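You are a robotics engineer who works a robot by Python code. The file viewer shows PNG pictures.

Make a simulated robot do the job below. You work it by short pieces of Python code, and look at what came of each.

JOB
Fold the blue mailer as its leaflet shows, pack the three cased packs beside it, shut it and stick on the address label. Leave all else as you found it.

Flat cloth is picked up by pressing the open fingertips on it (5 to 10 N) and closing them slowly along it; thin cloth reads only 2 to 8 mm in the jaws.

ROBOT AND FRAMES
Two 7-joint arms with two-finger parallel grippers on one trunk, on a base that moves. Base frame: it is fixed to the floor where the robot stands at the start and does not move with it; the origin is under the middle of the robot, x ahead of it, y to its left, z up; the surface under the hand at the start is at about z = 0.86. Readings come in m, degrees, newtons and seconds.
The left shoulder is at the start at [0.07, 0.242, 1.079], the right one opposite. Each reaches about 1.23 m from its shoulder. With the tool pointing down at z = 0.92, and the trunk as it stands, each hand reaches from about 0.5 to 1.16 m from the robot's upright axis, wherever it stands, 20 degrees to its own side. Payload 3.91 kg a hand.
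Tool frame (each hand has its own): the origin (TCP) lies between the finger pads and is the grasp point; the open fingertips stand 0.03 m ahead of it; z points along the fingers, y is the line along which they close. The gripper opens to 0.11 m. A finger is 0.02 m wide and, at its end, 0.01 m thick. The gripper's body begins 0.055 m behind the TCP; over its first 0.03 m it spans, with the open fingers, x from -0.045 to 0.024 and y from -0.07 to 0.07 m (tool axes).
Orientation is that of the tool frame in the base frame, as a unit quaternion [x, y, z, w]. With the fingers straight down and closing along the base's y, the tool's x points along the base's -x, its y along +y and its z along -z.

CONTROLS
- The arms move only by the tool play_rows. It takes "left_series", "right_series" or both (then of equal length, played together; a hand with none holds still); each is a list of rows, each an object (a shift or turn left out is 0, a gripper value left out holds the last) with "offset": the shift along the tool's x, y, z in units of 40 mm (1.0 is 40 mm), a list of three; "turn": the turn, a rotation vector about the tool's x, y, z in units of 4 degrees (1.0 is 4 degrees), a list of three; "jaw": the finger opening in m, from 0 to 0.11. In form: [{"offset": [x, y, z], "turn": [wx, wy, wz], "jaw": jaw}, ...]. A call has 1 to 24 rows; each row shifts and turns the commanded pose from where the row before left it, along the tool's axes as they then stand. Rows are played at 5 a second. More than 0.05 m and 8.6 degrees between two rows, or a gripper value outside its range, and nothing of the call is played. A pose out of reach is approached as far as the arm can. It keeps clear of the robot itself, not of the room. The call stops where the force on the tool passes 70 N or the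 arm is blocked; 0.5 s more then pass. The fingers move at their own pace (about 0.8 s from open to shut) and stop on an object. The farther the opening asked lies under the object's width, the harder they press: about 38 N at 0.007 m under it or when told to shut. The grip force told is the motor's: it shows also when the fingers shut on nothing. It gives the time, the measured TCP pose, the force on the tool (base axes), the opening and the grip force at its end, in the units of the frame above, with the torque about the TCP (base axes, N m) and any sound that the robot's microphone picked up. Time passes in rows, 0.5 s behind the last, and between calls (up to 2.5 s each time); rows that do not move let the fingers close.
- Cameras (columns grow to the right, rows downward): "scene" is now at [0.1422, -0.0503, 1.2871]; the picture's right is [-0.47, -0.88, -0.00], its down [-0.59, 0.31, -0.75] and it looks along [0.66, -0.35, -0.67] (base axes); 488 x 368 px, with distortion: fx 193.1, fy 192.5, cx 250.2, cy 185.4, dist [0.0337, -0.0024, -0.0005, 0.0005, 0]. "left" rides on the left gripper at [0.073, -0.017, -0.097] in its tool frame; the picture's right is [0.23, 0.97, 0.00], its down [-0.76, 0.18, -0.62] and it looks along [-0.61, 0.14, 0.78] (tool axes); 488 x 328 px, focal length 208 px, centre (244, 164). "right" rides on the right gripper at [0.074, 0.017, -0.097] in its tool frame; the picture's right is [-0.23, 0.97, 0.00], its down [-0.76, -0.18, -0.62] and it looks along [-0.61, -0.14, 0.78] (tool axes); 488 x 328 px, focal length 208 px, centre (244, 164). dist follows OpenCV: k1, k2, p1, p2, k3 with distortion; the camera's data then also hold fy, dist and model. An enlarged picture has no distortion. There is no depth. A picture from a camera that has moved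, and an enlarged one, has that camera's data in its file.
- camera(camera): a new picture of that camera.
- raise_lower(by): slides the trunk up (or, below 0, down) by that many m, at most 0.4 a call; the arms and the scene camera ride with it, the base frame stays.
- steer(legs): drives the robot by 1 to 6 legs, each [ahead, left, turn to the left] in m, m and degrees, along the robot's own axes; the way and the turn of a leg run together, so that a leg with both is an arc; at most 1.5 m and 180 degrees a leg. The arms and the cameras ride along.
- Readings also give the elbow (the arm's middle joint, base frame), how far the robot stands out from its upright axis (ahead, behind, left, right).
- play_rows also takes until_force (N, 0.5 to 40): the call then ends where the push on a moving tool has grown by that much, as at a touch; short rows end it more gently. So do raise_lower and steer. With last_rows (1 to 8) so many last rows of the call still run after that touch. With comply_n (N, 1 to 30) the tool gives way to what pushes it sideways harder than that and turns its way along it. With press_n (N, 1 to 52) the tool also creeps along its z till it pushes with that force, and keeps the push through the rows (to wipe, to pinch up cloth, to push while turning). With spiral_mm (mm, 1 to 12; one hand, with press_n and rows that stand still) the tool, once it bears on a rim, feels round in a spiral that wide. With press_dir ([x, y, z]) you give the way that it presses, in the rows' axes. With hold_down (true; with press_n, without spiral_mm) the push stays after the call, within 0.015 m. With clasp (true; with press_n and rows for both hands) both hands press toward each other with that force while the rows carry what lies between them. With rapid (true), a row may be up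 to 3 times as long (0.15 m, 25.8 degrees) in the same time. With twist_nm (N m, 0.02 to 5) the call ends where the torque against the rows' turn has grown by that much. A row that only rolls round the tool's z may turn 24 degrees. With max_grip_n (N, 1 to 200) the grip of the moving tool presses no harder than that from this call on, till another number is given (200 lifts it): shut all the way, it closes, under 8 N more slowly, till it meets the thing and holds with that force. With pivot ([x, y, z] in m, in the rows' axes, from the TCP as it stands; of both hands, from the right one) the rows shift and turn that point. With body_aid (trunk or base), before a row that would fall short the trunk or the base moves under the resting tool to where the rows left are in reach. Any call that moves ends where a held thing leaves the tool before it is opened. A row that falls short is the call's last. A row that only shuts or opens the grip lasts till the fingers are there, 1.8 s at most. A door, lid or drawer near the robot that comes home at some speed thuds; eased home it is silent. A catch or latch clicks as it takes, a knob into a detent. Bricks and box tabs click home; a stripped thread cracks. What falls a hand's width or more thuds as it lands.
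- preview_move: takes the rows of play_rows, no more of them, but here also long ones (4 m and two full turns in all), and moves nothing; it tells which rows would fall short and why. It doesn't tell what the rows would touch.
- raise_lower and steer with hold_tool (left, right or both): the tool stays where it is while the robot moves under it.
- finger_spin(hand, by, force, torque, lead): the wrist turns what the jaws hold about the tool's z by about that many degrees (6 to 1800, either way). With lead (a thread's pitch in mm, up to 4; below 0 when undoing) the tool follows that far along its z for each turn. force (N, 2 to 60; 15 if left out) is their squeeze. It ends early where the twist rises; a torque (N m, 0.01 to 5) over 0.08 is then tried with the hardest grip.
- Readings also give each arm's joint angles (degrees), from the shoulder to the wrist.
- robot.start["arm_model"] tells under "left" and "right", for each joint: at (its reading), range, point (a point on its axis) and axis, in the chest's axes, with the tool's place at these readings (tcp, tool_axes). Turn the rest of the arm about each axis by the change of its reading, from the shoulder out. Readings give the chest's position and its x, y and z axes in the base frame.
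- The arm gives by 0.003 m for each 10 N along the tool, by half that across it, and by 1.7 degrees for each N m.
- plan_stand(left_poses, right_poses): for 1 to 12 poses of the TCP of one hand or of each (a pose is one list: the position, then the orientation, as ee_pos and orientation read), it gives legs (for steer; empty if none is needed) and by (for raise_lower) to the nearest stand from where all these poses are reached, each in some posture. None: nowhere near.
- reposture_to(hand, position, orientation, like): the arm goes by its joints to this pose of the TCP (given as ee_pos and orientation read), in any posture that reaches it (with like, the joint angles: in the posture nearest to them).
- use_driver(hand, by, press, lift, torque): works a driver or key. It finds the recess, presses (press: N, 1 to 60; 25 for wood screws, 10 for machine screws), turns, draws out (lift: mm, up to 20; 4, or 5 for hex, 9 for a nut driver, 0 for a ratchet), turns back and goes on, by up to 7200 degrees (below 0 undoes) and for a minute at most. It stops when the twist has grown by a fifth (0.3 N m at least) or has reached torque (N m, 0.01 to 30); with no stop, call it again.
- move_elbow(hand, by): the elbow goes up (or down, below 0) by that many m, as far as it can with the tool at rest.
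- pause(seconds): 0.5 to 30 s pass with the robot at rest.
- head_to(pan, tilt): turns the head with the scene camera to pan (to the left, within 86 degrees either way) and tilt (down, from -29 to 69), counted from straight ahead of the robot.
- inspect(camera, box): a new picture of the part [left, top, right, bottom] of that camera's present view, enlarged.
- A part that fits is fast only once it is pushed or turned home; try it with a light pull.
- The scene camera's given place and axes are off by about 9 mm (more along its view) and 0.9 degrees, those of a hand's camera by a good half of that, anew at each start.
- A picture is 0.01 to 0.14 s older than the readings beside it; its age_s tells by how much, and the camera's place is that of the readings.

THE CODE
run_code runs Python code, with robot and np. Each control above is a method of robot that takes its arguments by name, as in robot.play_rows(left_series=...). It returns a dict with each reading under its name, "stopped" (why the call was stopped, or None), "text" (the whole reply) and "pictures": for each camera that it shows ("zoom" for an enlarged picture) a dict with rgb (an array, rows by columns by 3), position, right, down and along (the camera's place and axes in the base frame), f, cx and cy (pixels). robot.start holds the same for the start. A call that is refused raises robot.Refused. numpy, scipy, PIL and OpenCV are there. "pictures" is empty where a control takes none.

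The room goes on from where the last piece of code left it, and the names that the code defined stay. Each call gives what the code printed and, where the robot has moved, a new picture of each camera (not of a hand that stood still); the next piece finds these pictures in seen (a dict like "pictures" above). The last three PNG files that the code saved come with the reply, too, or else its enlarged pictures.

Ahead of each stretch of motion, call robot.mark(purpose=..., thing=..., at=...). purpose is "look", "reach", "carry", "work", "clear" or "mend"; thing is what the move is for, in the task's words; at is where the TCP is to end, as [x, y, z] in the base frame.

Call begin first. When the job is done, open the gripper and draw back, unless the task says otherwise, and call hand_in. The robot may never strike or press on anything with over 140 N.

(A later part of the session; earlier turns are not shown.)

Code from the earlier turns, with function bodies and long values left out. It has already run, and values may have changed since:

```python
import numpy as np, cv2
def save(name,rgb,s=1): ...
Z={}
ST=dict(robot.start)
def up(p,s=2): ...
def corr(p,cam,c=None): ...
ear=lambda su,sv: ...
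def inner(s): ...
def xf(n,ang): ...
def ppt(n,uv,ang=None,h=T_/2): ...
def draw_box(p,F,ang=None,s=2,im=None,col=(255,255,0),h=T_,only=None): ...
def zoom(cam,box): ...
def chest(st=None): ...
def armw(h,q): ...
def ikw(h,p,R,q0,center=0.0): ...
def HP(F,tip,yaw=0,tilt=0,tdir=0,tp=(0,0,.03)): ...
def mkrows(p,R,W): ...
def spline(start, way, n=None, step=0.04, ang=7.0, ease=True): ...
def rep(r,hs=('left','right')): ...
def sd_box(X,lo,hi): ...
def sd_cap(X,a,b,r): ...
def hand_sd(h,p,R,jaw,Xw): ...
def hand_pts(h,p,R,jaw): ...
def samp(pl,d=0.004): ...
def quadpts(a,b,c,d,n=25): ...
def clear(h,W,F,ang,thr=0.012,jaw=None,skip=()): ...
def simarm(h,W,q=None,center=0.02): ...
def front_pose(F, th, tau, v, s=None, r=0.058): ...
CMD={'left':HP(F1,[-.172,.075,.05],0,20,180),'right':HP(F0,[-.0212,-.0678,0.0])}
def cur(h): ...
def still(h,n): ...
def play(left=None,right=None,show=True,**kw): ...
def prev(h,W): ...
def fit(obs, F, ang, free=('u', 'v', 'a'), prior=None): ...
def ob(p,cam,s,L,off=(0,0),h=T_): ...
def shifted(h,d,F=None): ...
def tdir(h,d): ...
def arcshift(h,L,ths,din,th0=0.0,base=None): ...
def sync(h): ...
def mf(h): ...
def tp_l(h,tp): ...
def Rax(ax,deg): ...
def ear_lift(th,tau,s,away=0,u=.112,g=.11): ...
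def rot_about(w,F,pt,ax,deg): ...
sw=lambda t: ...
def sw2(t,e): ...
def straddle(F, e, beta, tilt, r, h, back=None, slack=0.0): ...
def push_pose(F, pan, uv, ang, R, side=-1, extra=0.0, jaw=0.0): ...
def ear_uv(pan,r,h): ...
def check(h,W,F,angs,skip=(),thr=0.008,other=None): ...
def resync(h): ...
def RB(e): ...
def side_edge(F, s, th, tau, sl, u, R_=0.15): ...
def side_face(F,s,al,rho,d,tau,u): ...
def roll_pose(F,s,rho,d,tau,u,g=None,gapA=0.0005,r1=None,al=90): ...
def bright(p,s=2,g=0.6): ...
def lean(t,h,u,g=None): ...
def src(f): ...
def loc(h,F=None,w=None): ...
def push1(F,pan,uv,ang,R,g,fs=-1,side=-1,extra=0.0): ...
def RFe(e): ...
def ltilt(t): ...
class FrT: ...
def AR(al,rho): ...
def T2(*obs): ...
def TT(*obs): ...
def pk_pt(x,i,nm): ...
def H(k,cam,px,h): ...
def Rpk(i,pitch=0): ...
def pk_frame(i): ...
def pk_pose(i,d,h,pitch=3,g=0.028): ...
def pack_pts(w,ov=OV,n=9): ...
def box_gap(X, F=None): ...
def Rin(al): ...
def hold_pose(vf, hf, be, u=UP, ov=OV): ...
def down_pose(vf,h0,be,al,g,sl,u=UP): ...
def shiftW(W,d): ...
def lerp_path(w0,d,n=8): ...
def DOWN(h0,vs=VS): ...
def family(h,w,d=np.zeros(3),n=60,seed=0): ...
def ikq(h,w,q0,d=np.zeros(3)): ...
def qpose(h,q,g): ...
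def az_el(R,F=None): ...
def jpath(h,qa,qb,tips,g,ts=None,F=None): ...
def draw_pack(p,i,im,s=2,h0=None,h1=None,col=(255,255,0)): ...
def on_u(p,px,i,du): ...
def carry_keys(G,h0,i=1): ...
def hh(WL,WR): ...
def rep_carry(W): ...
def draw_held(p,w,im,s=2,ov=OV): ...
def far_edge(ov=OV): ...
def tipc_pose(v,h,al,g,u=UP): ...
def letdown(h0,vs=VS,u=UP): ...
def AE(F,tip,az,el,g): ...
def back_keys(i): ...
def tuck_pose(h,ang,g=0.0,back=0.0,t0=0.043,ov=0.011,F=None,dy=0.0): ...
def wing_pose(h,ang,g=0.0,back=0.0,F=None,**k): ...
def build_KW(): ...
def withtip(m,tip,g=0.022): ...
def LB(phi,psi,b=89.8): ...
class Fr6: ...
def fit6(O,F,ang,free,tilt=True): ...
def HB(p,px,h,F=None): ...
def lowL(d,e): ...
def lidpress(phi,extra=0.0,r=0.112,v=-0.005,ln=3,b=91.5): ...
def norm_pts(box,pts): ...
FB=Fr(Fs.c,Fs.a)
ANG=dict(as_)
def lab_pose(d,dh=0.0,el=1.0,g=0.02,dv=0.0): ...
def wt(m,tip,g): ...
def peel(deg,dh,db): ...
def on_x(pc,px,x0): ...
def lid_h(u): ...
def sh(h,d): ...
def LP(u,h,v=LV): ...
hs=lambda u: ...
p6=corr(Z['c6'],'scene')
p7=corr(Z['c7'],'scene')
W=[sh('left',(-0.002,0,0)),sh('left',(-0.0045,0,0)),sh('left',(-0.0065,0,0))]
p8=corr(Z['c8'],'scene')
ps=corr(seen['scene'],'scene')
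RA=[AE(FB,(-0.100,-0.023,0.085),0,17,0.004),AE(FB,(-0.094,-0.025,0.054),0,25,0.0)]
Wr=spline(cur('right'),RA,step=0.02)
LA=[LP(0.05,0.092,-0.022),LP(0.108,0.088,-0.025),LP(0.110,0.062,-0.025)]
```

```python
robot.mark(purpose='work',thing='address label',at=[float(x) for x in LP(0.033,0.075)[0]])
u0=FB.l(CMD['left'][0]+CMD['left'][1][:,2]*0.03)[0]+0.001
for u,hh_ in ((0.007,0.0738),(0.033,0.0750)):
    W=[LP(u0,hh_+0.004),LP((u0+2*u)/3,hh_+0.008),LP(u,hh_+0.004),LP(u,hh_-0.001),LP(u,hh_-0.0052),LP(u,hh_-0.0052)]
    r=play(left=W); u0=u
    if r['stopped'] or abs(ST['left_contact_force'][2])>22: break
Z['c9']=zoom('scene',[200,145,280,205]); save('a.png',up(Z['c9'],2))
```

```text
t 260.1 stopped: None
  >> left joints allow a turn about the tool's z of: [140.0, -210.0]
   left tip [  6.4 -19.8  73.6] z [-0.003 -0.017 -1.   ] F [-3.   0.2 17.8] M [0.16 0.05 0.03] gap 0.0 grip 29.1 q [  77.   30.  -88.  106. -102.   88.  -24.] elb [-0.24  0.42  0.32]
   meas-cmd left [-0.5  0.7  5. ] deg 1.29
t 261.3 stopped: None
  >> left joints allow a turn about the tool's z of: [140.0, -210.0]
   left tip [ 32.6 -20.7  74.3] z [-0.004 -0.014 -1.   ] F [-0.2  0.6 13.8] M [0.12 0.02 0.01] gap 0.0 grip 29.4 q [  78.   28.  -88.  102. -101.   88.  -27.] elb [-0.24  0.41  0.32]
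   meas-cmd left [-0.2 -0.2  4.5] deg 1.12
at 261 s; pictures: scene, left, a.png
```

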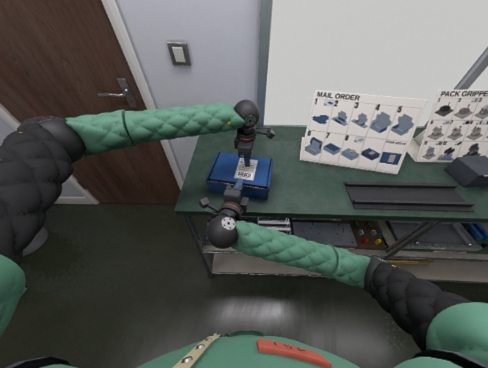

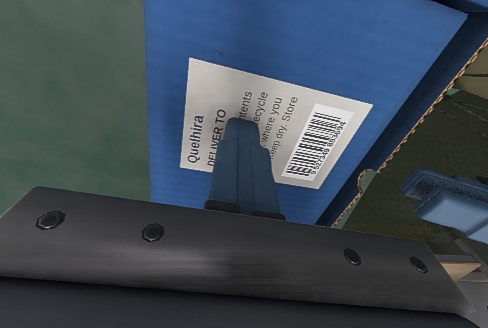

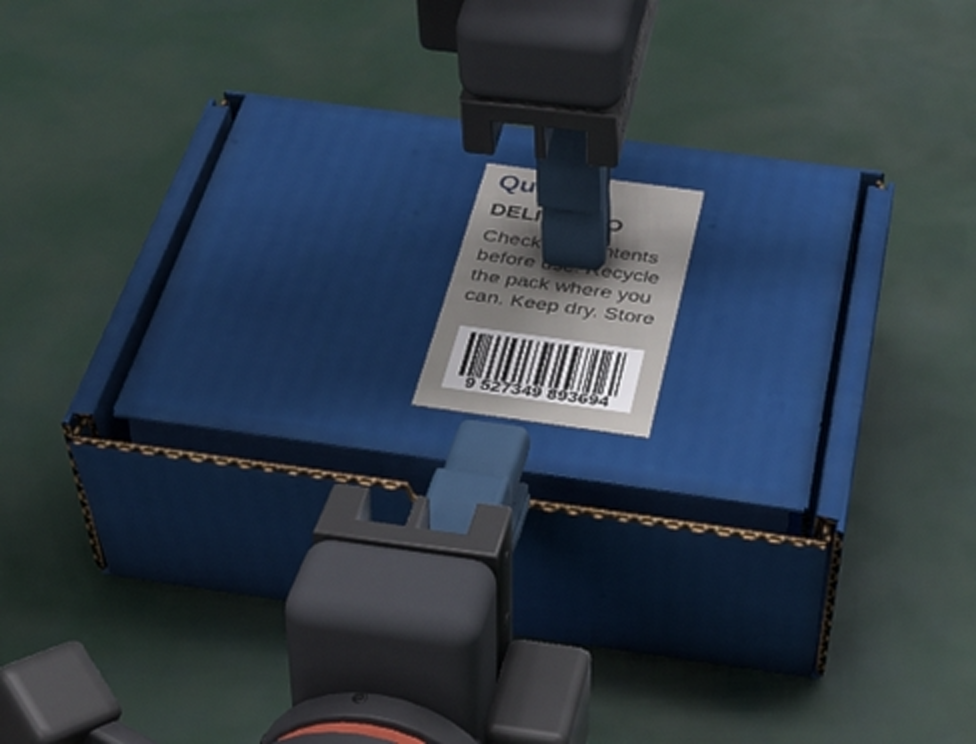

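```python
LA=[LP(0.036,0.084,-0.021),LP(0.070,0.092,-0.023),LP(0.108,0.088,-0.025),LP(0.113,0.063,-0.025)]
RA=[AE(FB,(-0.098,-0.023,0.085),0,16,0.004),AE(FB,(-0.093,-0.025,0.055),0,25,0.0)]
Wl=spline(cur('left'),LA,step=0.016); Wr=spline(cur('right'),RA,n=len(Wl))
print(len(Wl),[loc('left',FB,w)[0][[0,2]].tolist() for w in Wl]); print([loc('right',FB,w)[0][[0,2]].tolist() for w in Wr])
robot.mark(purpose='mend',thing='lid of the mailer',at=[float(x) for x in Wl[-1][0]])
r=play(left=Wl,right=Wr)
Z['c10']=zoom('scene',[200,145,280,205]); save('a.png',up(Z['c10'],2))
Z['Pl16']=robot.camera(camera='left')['pictures']['left']; save('b.png',up(Z['Pl16'],2))
Z['Pr16']=robot.camera(camera='right')['pictures']['right']; save('c.png',up(Z['Pr16'],2))
```

```text
9 [[34.1, 78.9], [40.1, 86.8], [54.8, 90.7], [70.7, 92.0], [87.1, 91.4], [102.5, 89.6], [109.5, 85.9], [112.6, 71.4], [113.0, 63.0]]
[[-90.8, 97.5], [-94.7, 93.1], [-97.3, 88.3], [-98.1, 83.1], [-98.1, 77.5], [-97.7, 71.5], [-96.5, 65.1], [-94.3, 58.2], [-93.0, 55.0]]
t 263.6 stopped: None
  >> left joints allow a turn about the tool's z of: [130.0, -210.0]
  >> right joints allow a turn about the tool's z of: [110.0, -170.0]
   left tip [113.1 -24.5  60.3] z [-0.009 -0.018 -1.   ] F [ 1.2 -0.4  0.1] M [-0.    0.03  0.02] gap 0.0 grip 29.4 q [  78.   23.  -88.   89. -101.   87.  -34.] elb [-0.21  0.36  0.31]
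   right tip [-93.2 -25.2  55. ] z [ 0.909 -0.002 -0.416] F [ 0.5  0.3 -0.3] M [-0.01 -0.02 -0.05] gap 0.0 grip 28.9 q [ 19.  17. -59. 128. 143.  97. -31.] elb [-0.37 -0.47 -0.07]
   meas-cmd left [ 0.4  1.1 -2.7] deg 1.37
   meas-cmd right [-0.3 -0.1 -0.2] deg 0.88
at 264 s; pictures: scene, right, left, a.png, b.png, c.png
```

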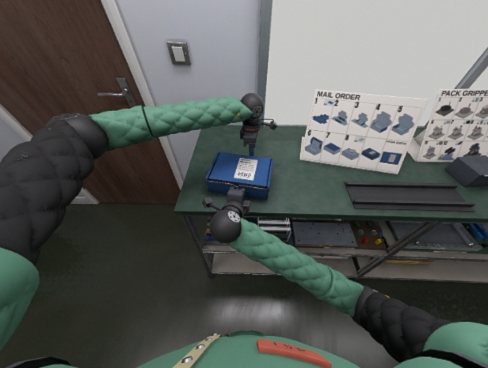

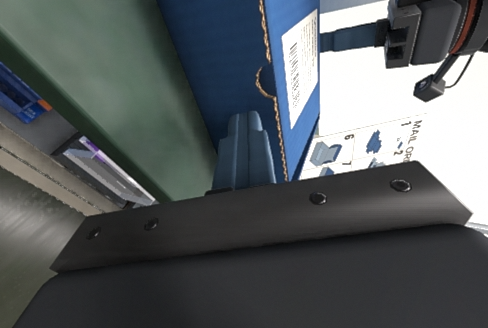

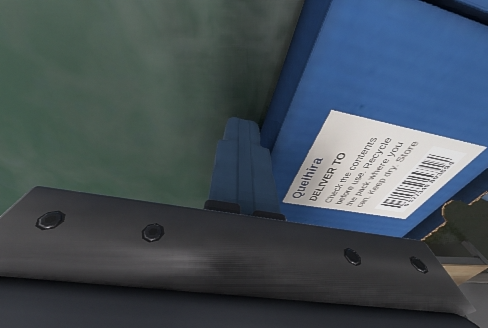

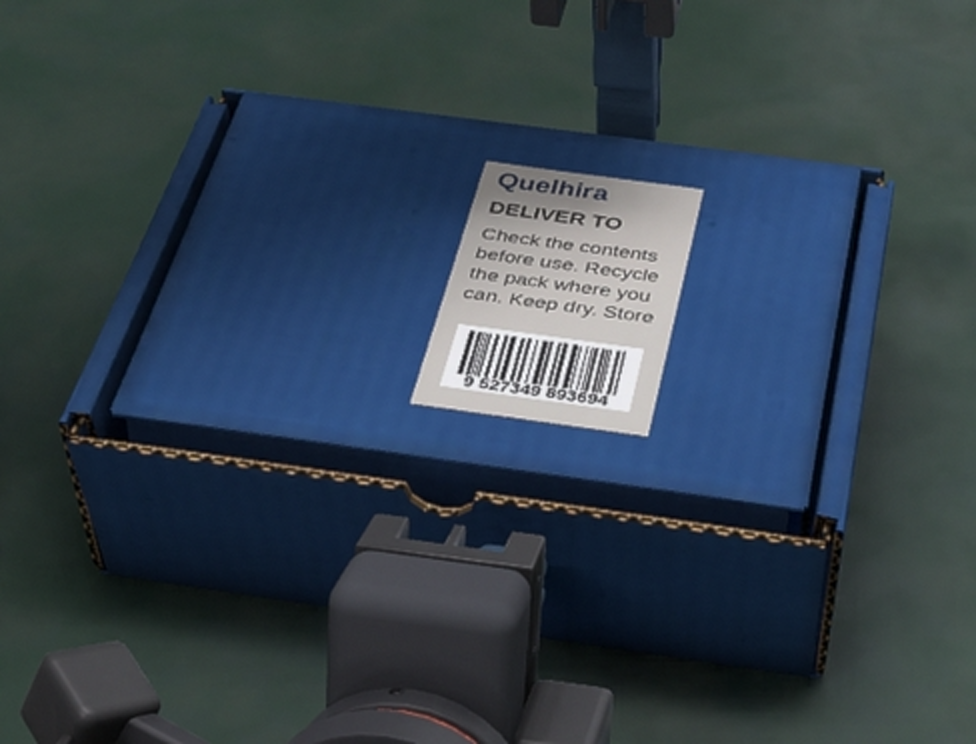

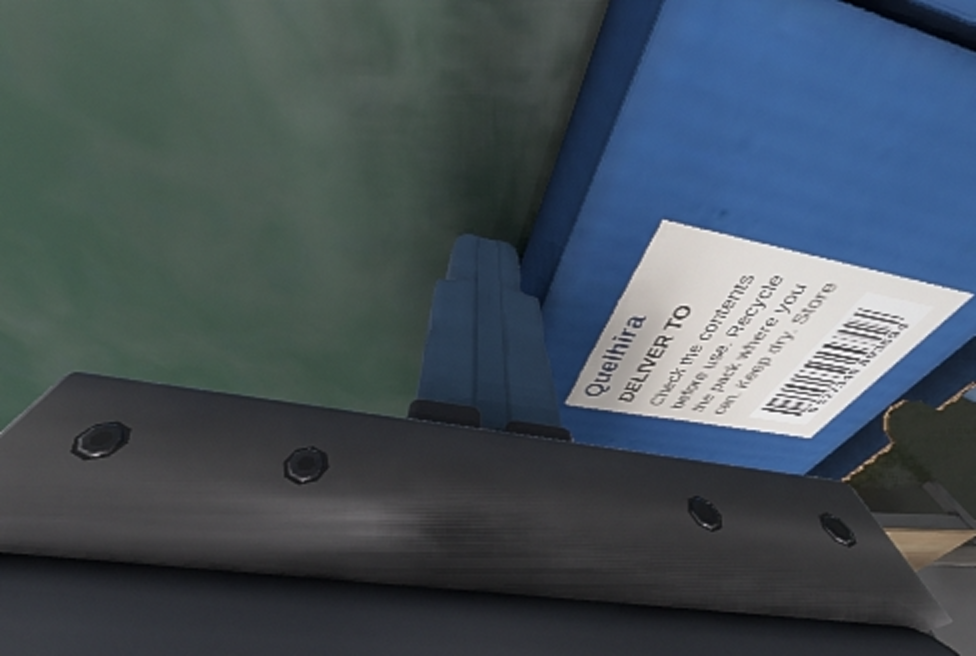

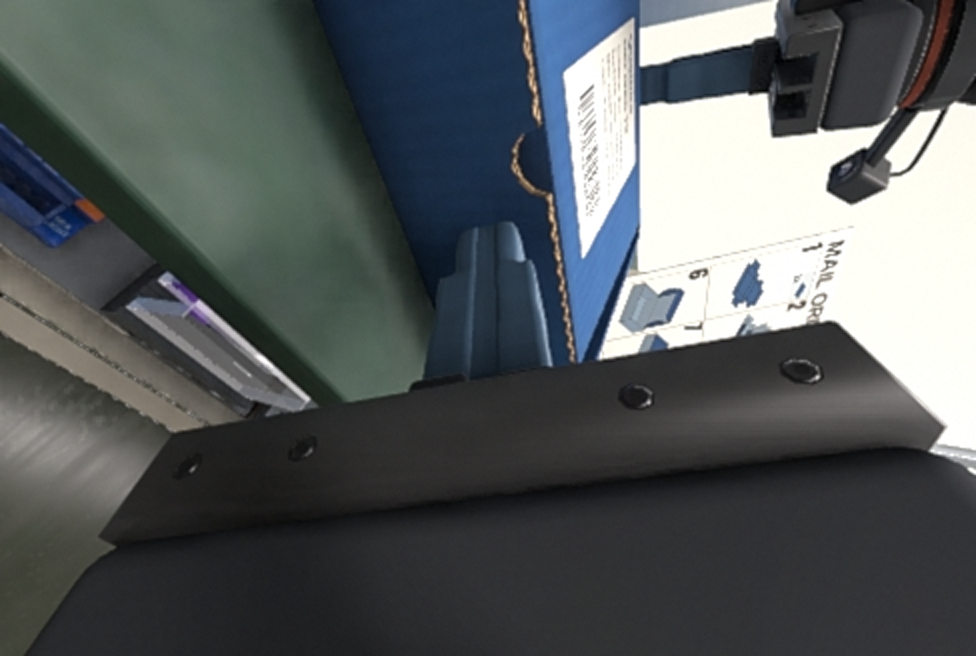

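```python
sync('left'); sync('right')
ds=[0.004,0.008,0.0105,0.012,0.0135,0.015,0.0165,0.018,0.019]
Wl=[sh('left',(-d,0,0)) for d in ds]; Wr=[sh('right',(d,0,0)) for d in ds]
robot.mark(purpose='mend',thing='lid of the mailer',at=[float(x) for x in Wl[-1][0]])
r=play(left=Wl,right=Wr,until_force=12)
Z['c11']=zoom('scene',[200,145,280,205]); save('a.png',up(Z['c11'],2))
Z['Pl17']=robot.camera(camera='left')['pictures']['left']; save('b.png',up(Z['Pl17'],2))
```

```text
t 265.7 stopped: None
  >> left joints allow a turn about the tool's z of: [140.0, -220.0]
  >> right joints allow a turn about the tool's z of: [110.0, -170.0]
   left tip [ 95.2 -25.   61.3] z [ 0.001 -0.017 -1.   ] F [ 8.4 -0.5  0.6] M [ 0.02 -0.18  0.  ] gap 0.0 grip 29.2 q [  78.   24.  -88.   92. -101.   87.  -32.] elb [-0.22  0.37  0.32]
   right tip [-75.6 -24.3  55.7] z [ 0.91  -0.001 -0.414] F [-9.2 -0.5  2.5] M [-0.   -0.01 -0.02] gap 0.0 grip 29.5 q [ 19.  17. -58. 127. 144.  96. -31.] elb [-0.36 -0.47 -0.07]
   meas-cmd left [ 0.8 -0.6  1. ] deg 1.30
   meas-cmd right [-1.4  0.9  0.6] deg 0.88
at 266 s; pictures: scene, right, left, a.png, b.png
```

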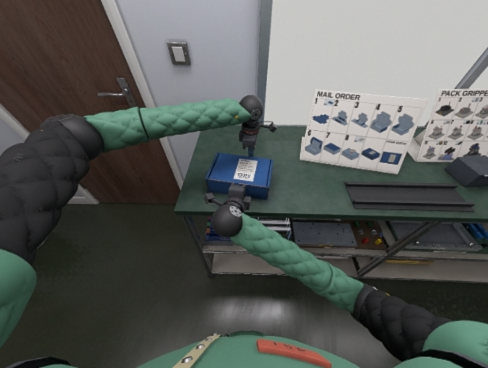

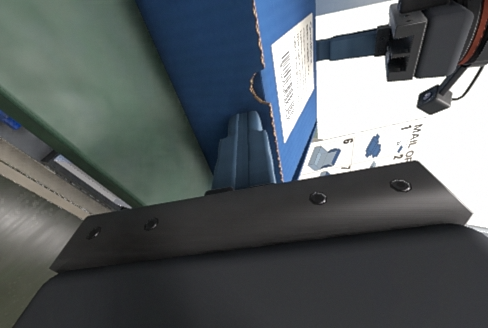

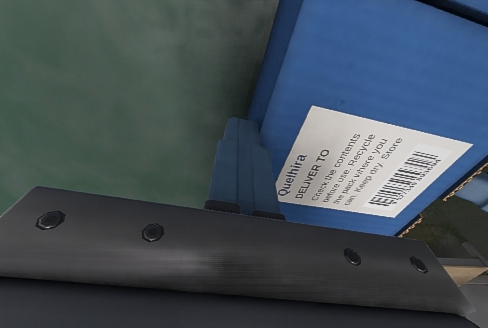

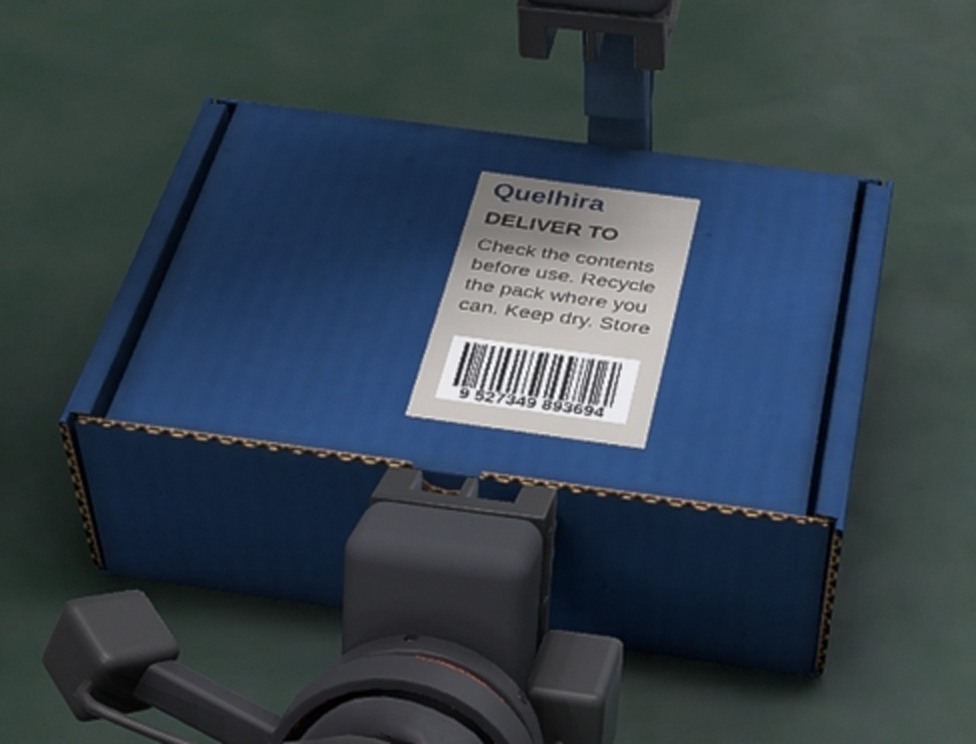

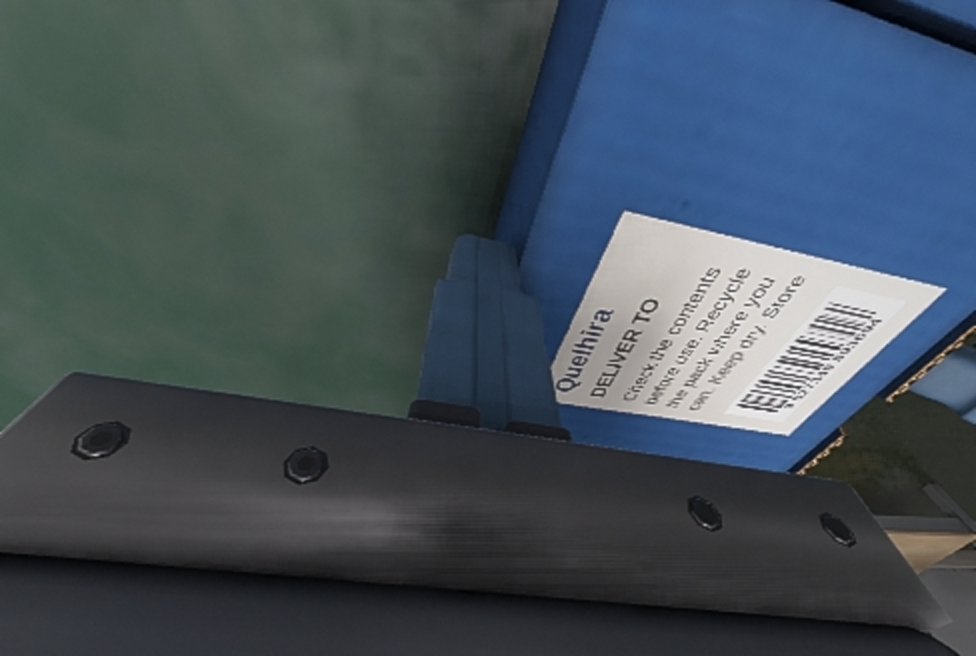

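```python
ds=[(0.002,0,0.0),(0.005,0,0.0),(0.010,0.001,0.0),(0.018,0.006,0.002),(0.028,0.018,0.008),(0.035,0.032,0.015)]
Wl=[sh('left',(d,0,z))[:2]+(j,) for d,z,j in ds]; Wr=[sh('right',(-d,0,z))[:2]+(j,) for d,z,j in ds]
robot.mark(purpose='clear',thing='blue mailer',at=[float(x) for x in Wl[-1][0]])
r=play(left=Wl,right=Wr)
Z['c12']=zoom('scene',[200,145,280,205]); save('a.png',up(Z['c12'],2))
Z['Pl18']=robot.camera(camera='left')['pictures']['left']; save('b.png',up(Z['Pl18'],2))
Z['Pr18']=robot.camera(camera='right')['pictures']['right']; save('c.png',up(Z['Pr18'],2))
```

```text
t 267.6 stopped: None
  >> left joints allow a turn about the tool's z of: [130.0, -210.0]
  >> right joints allow a turn about the tool's z of: [90.0, -160.0]
   left tip [130.  -22.6  91.3] z [-0.011 -0.017 -1.   ] F [-0.1 -0.7  0. ] M [-0.    0.01  0.01] gap 0.0152 grip 0.1 q [ 80.  22. -86.  87. -99.  88. -36.] elb [-0.21  0.36  0.33]
   right tip [-106.2  -27.1   86.6] z [ 0.908 -0.001 -0.419] F [0.2 0.6 0.4] M [-0.03 -0.   -0.01] gap 0.0145 grip 0.0 q [ 14.  12. -54. 131. 139.  96. -39.] elb [-0.41 -0.43 -0.09]
   meas-cmd left [ 0.9  1.9 -1. ] deg 1.37
   meas-cmd right [ 3.1 -1.9 -0.3] deg 0.67
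at 268 s; pictures: scene, right, left, a.png, b.png, c.png
```

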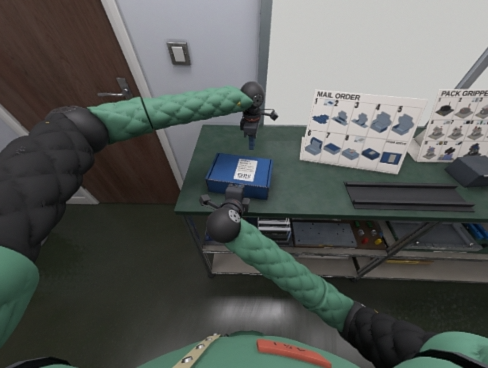

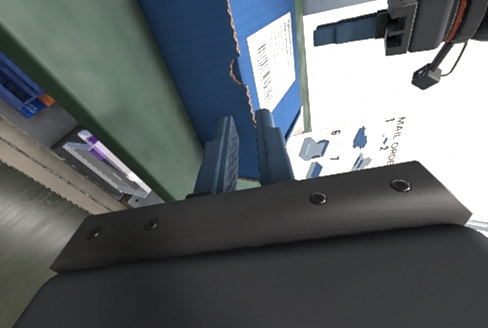

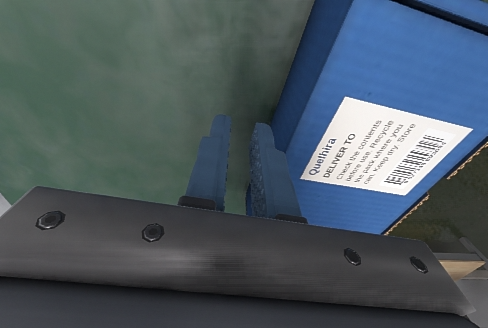

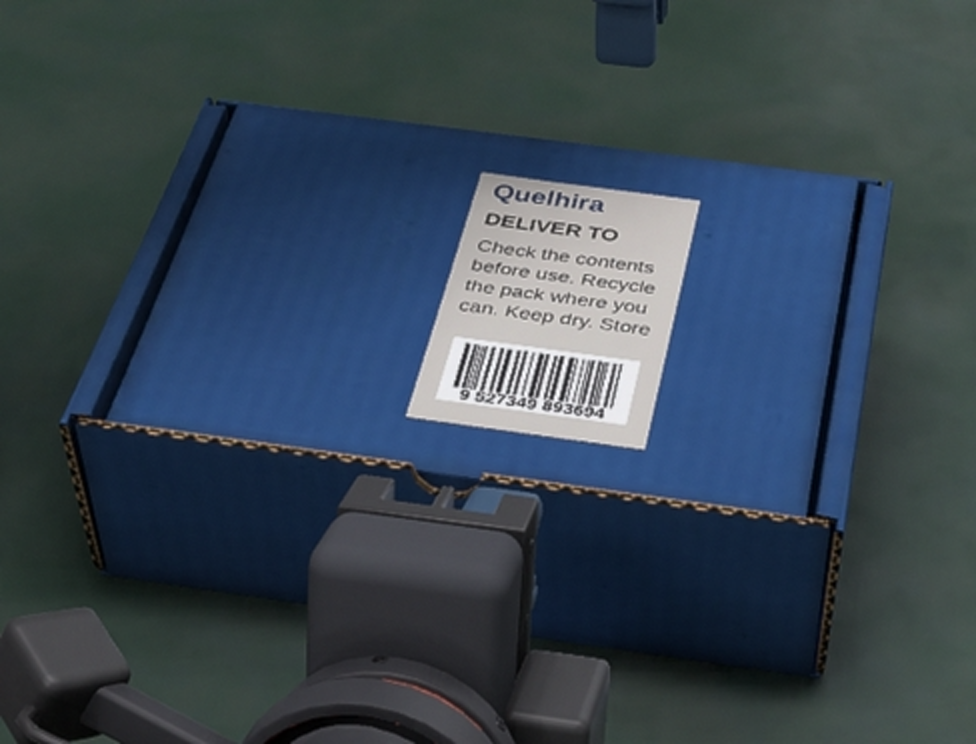

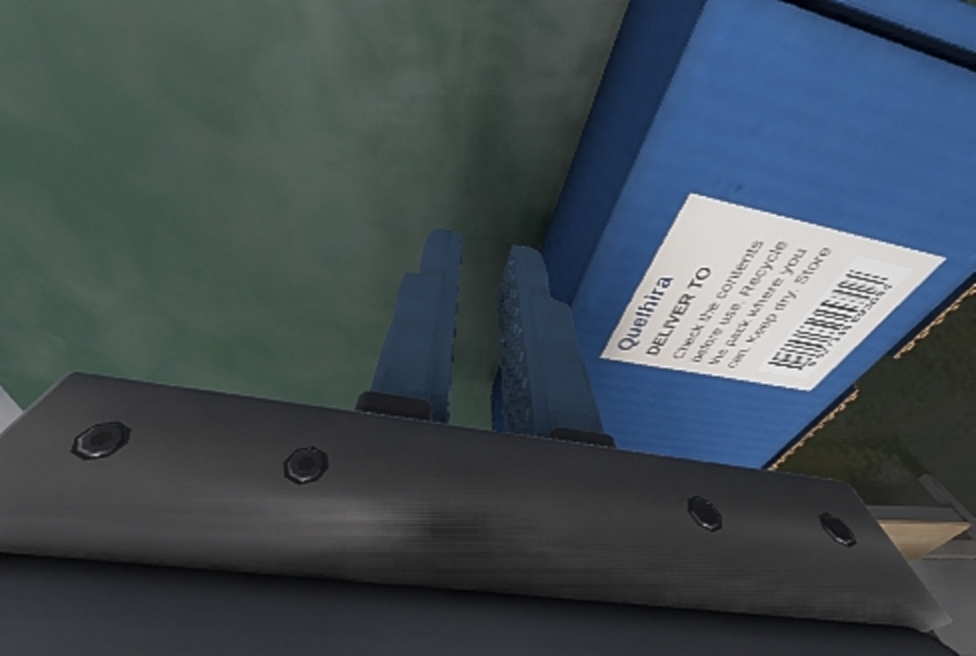

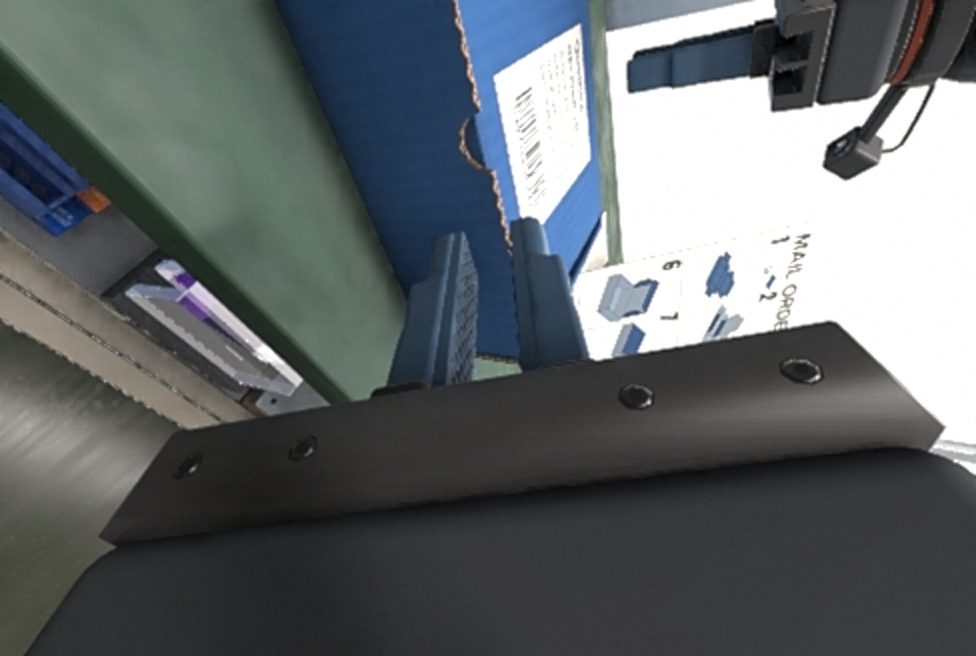

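```python
sync('left'); sync('right')
LA=[LP(0.118,0.150,-0.005)[:2]+(0.04,),LP(0.060,0.235,0.075)[:2]+(0.08,)]
RA=[AE(FB,(-0.120,-0.055,0.135),0,25,0.04),AE(FB,(-0.135,-0.165,0.205),0,25,0.08)]
Wl=spline(cur('left'),LA,step=0.03); Wr=spline(cur('right'),RA,n=len(Wl))
prev('left',Wl); prev('right',Wr)
print(len(Wl),[hh(a,b) for a,b in zip(Wl,Wr)])
print([clear('right',w,FB,ANG,thr=0.012) for w in Wr[:4]])
```

```text
left preview: every row is in reach
right preview: right hand would fall short: row 6, 7, 8 (row 6: joint 4 at its end (1 is at the shoulder); short by 0.018 m and 0.0 degrees; the last pose is in reach with the trunk moved by 0.15 m; with body_aid the robot looks for a place from which the rows are in reach)
8 [188, 186, 184, 186, 192, 207, 233, 247]
[{}, {}, {}, {}]
at 268 s; pictures: scene
```

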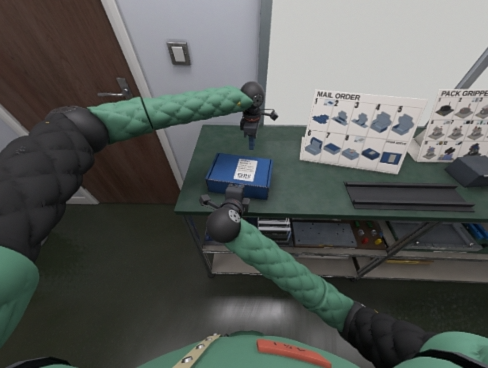

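```python
RA=[AE(FB,(-0.110,-0.050,0.135),3,29,0.04),AE(FB,(-0.095,-0.150,0.215),12,40,0.08)]
Wr=spline(cur('right'),RA,n=len(Wl))
prev('right',Wr); print([hh(a,b) for a,b in zip(Wl,Wr)]); print([clear('right',w,FB,ANG,thr=0.012) for w in Wr[:4]])
```

```text
right preview: right hand would fall short: row 7, 8 (row 7: joint 4 at its end (1 is at the shoulder); short by 0.03 m and 3.0 degrees; the last pose is in reach with the trunk moved by 0.1 m; with body_aid the robot looks for a place from which the rows are in reach)
[185, 178, 170, 164, 164, 173, 194, 202]
[{}, {}, {}, {}]
at 268 s; pictures: scene
```

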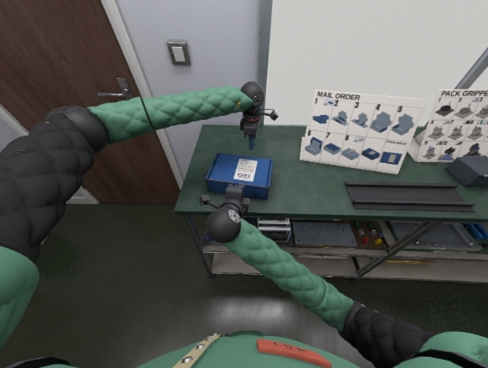

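```python
RA=[AE(FB,(-0.110,-0.035,0.135),0,29,0.04),AE(FB,(-0.105,-0.050,0.220),0,40,0.08)]
Wr=spline(cur('right'),RA,n=len(Wl))
pv=robot.preview_move(right_series=mkrows(*CMD['right'],Wr))['text']; ok='every row is in reach' in pv
print(pv[:200]); H=[hh(a,b) for a,b in zip(Wl,Wr)]; print(H)
if ok and min(H)>80:
    robot.mark(purpose='clear',thing='blue mailer',at=[float(x) for x in Wr[-1][0]])
    r=play(left=Wl,right=Wr)
    Z['c13']=zoom('scene',[200,145,280,205]); save('a.png',up(Z['c13'],2))
    Z['S13']=robot.camera(camera='scene')['pictures']['scene']; save('b.png',up(Z['S13'],2))
    Z['Pl19']=robot.camera(camera='left')['pictures']['left']; save('c.png',up(Z['Pl19'],2))
```

```text
right hand would fall short: row 8 (row 8: the arm would meet the robot's body; short by 0.003 m and 0.0 degrees; the last pose is in reach with the trunk moved by 0.05 m; with body_aid the robot look
[187, 183, 174, 163, 150, 139, 134, 134]
at 268 s; pictures: scene
```

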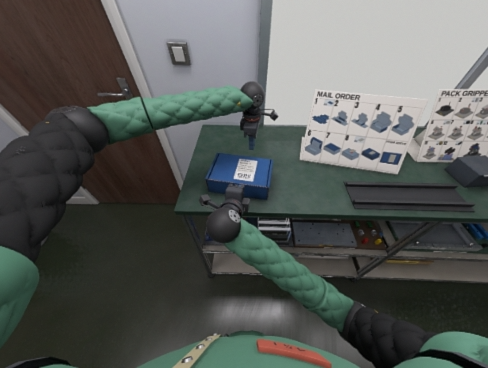

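```python
RA=[AE(FB,(-0.107,-0.032,0.130),0,29,0.04),AE(FB,(-0.095,-0.040,0.200),0,38,0.07)]
Wr=spline(cur('right'),RA,n=len(Wl))
pv=robot.preview_move(right_series=mkrows(*CMD['right'],Wr))['text']; ok='every row is in reach' in pv
print(pv[:200]); H=[hh(a,b) for a,b in zip(Wl,Wr)]; print(H)
if ok and min(H)>80:
    robot.mark(purpose='clear',thing='blue mailer',at=[float(x) for x in Wr[-1][0]])
    r=play(left=Wl,right=Wr)
    Z['c13']=zoom('scene',[200,145,280,205]); save('a.png',up(Z['c13'],2))
    Z['S13']=robot.camera(camera='scene')['pictures']['scene']; save('b.png',up(Z['S13'],2))
    Z['Pl19']=robot.camera(camera='left')['pictures']['left']; save('c.png',up(Z['Pl19'],2))
```

```text
every row is in reach
[187, 183, 175, 162, 146, 132, 123, 122]
t 269.8 stopped: None
  >> left joints allow a turn about the tool's z of: [130.0, -210.0]
  >> right joints allow a turn about the tool's z of: [0.0, -110.0]
   left tip [ 59.7  73.3 235.5] z [-0.009 -0.014 -1.   ] F [0.7 0.7 0. ] M [-0.    0.01 -0.03] gap 0.0798 grip 0.2 q [ 87.  35. -81. 101. -91.  97. -34.] elb [-0.27  0.45  0.4 ]
   right tip [-98.6 -35.5 200.7] z [ 0.788 -0.008 -0.615] F [-0.6 -0.2  0. ] M [ 0.02 -0.   -0.03] gap 0.0699 grip 0.0 q [ 17.  -5. -40. 136. 145. 112. -63.] elb [-0.41 -0.28 -0.08]
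   meas-cmd left [-0.  -1.3  0.5] deg 1.18
   meas-cmd right [-3.7  4.7  0.7] deg 0.88
at 270 s; pictures: scene, right, left, a.png, b.png, c.png
```

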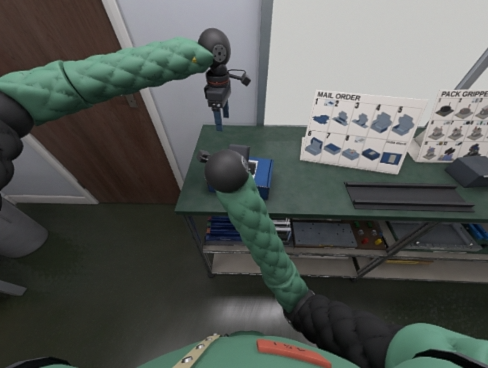

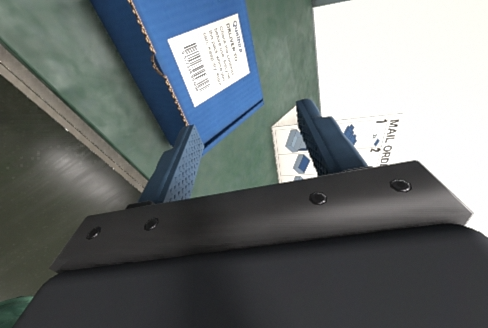

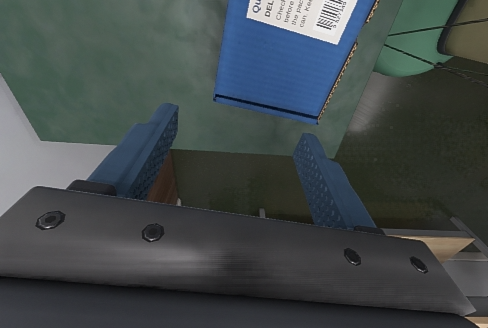

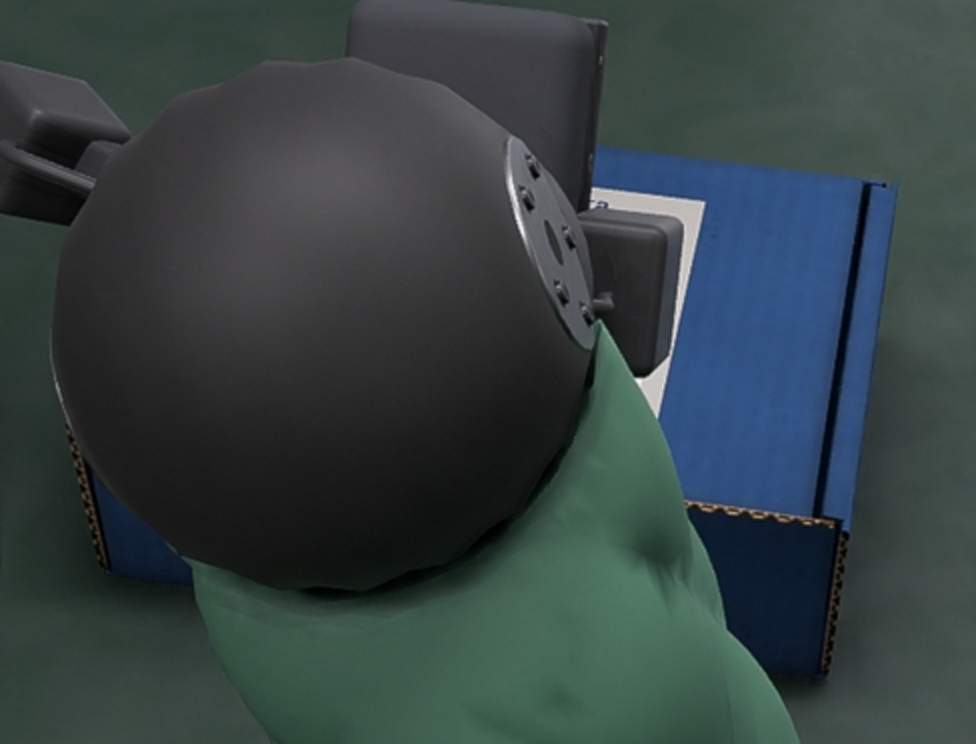

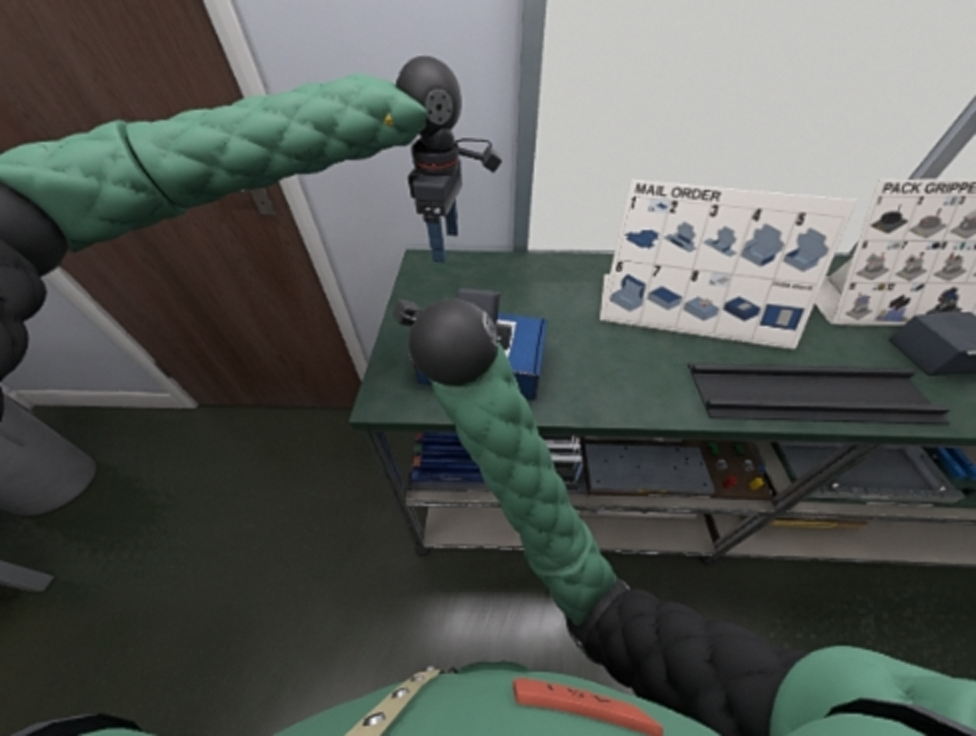

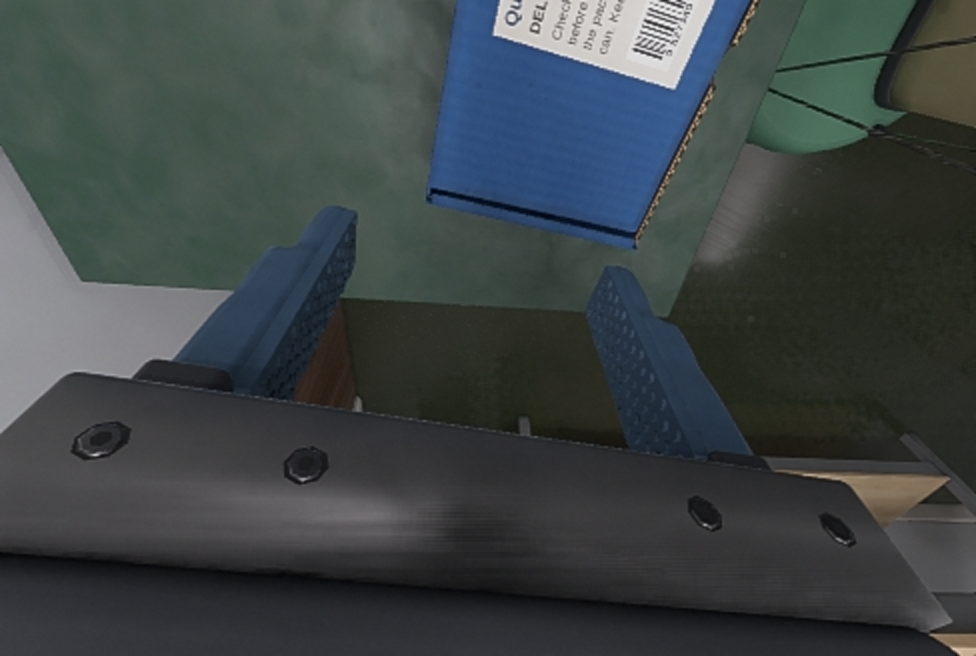

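```python
A=zoom('right',[80,0,300,160])
r=robot.pause(seconds=4); print([l for l in r['text'].split('\n') if 'sound' in l.lower() or 'heard' in l.lower()])
B=zoom('right',[80,0,300,160]); save('a.png',up(A,2)); save('b.png',up(B,2))
g=lambda p: cv2.GaussianBlur(cv2.cvtColor(p['rgb'],cv2.COLOR_RGB2GRAY),(5,5),0).astype(np.float32)
print(cv2.phaseCorrelate(g(A),g(B)), np.abs(g(A)-g(B)).mean())
p=corr(Z['c12'],'scene')
for n,px,h in (('lab fl',(481,172),.0755),('lab fr',(700,199),.0755),('lab nl',(405,416),.0725),('lab nr',(645,449),.0725),('box fl',(206,101),.076),('box fr',(893,184),.076),('box nl',(60,424),.076),('box nr',(845,531),.076)):
    print(n,HB(p,px,h,FB))
```

```text
[]
((0.029775335481474485, 0.4731938869969383), 0.9791101673550076) 1.0226284
lab fl [64.9 19.  75.5]
lab fr [ 65.5 -57.1  75.5]
lab nl [-49.5  18.5  72.5]
lab nr [-49.2 -57.8  72.5]
box fl [ 83.2 122.5  76. ]
box fr [  85.1 -121.1   76. ]
box nl [-76.  121.5  76. ]
box nr [ -74.  -122.6   76. ]
at 274 s; pictures: scene, a.png, b.png
```

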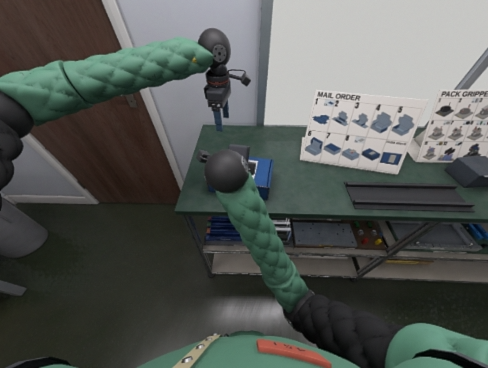

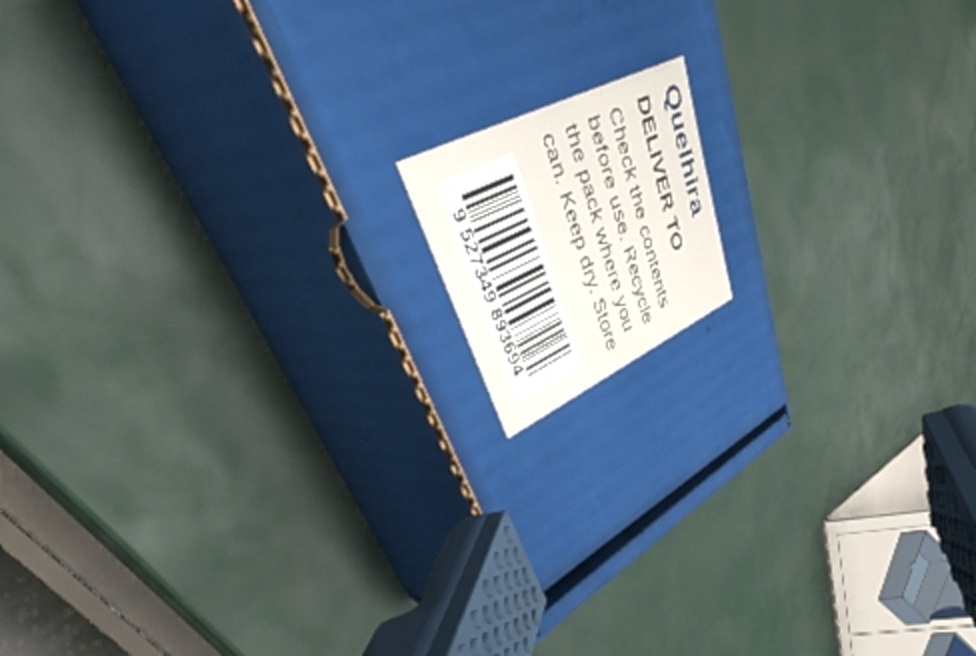

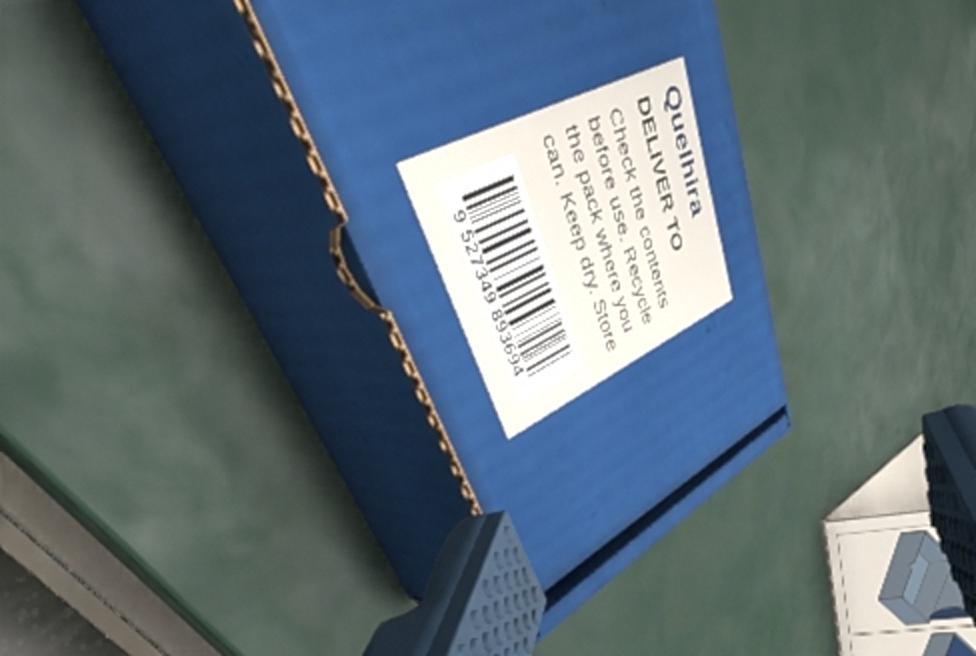

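Request:
hand_in()

```text
Handed in.
```

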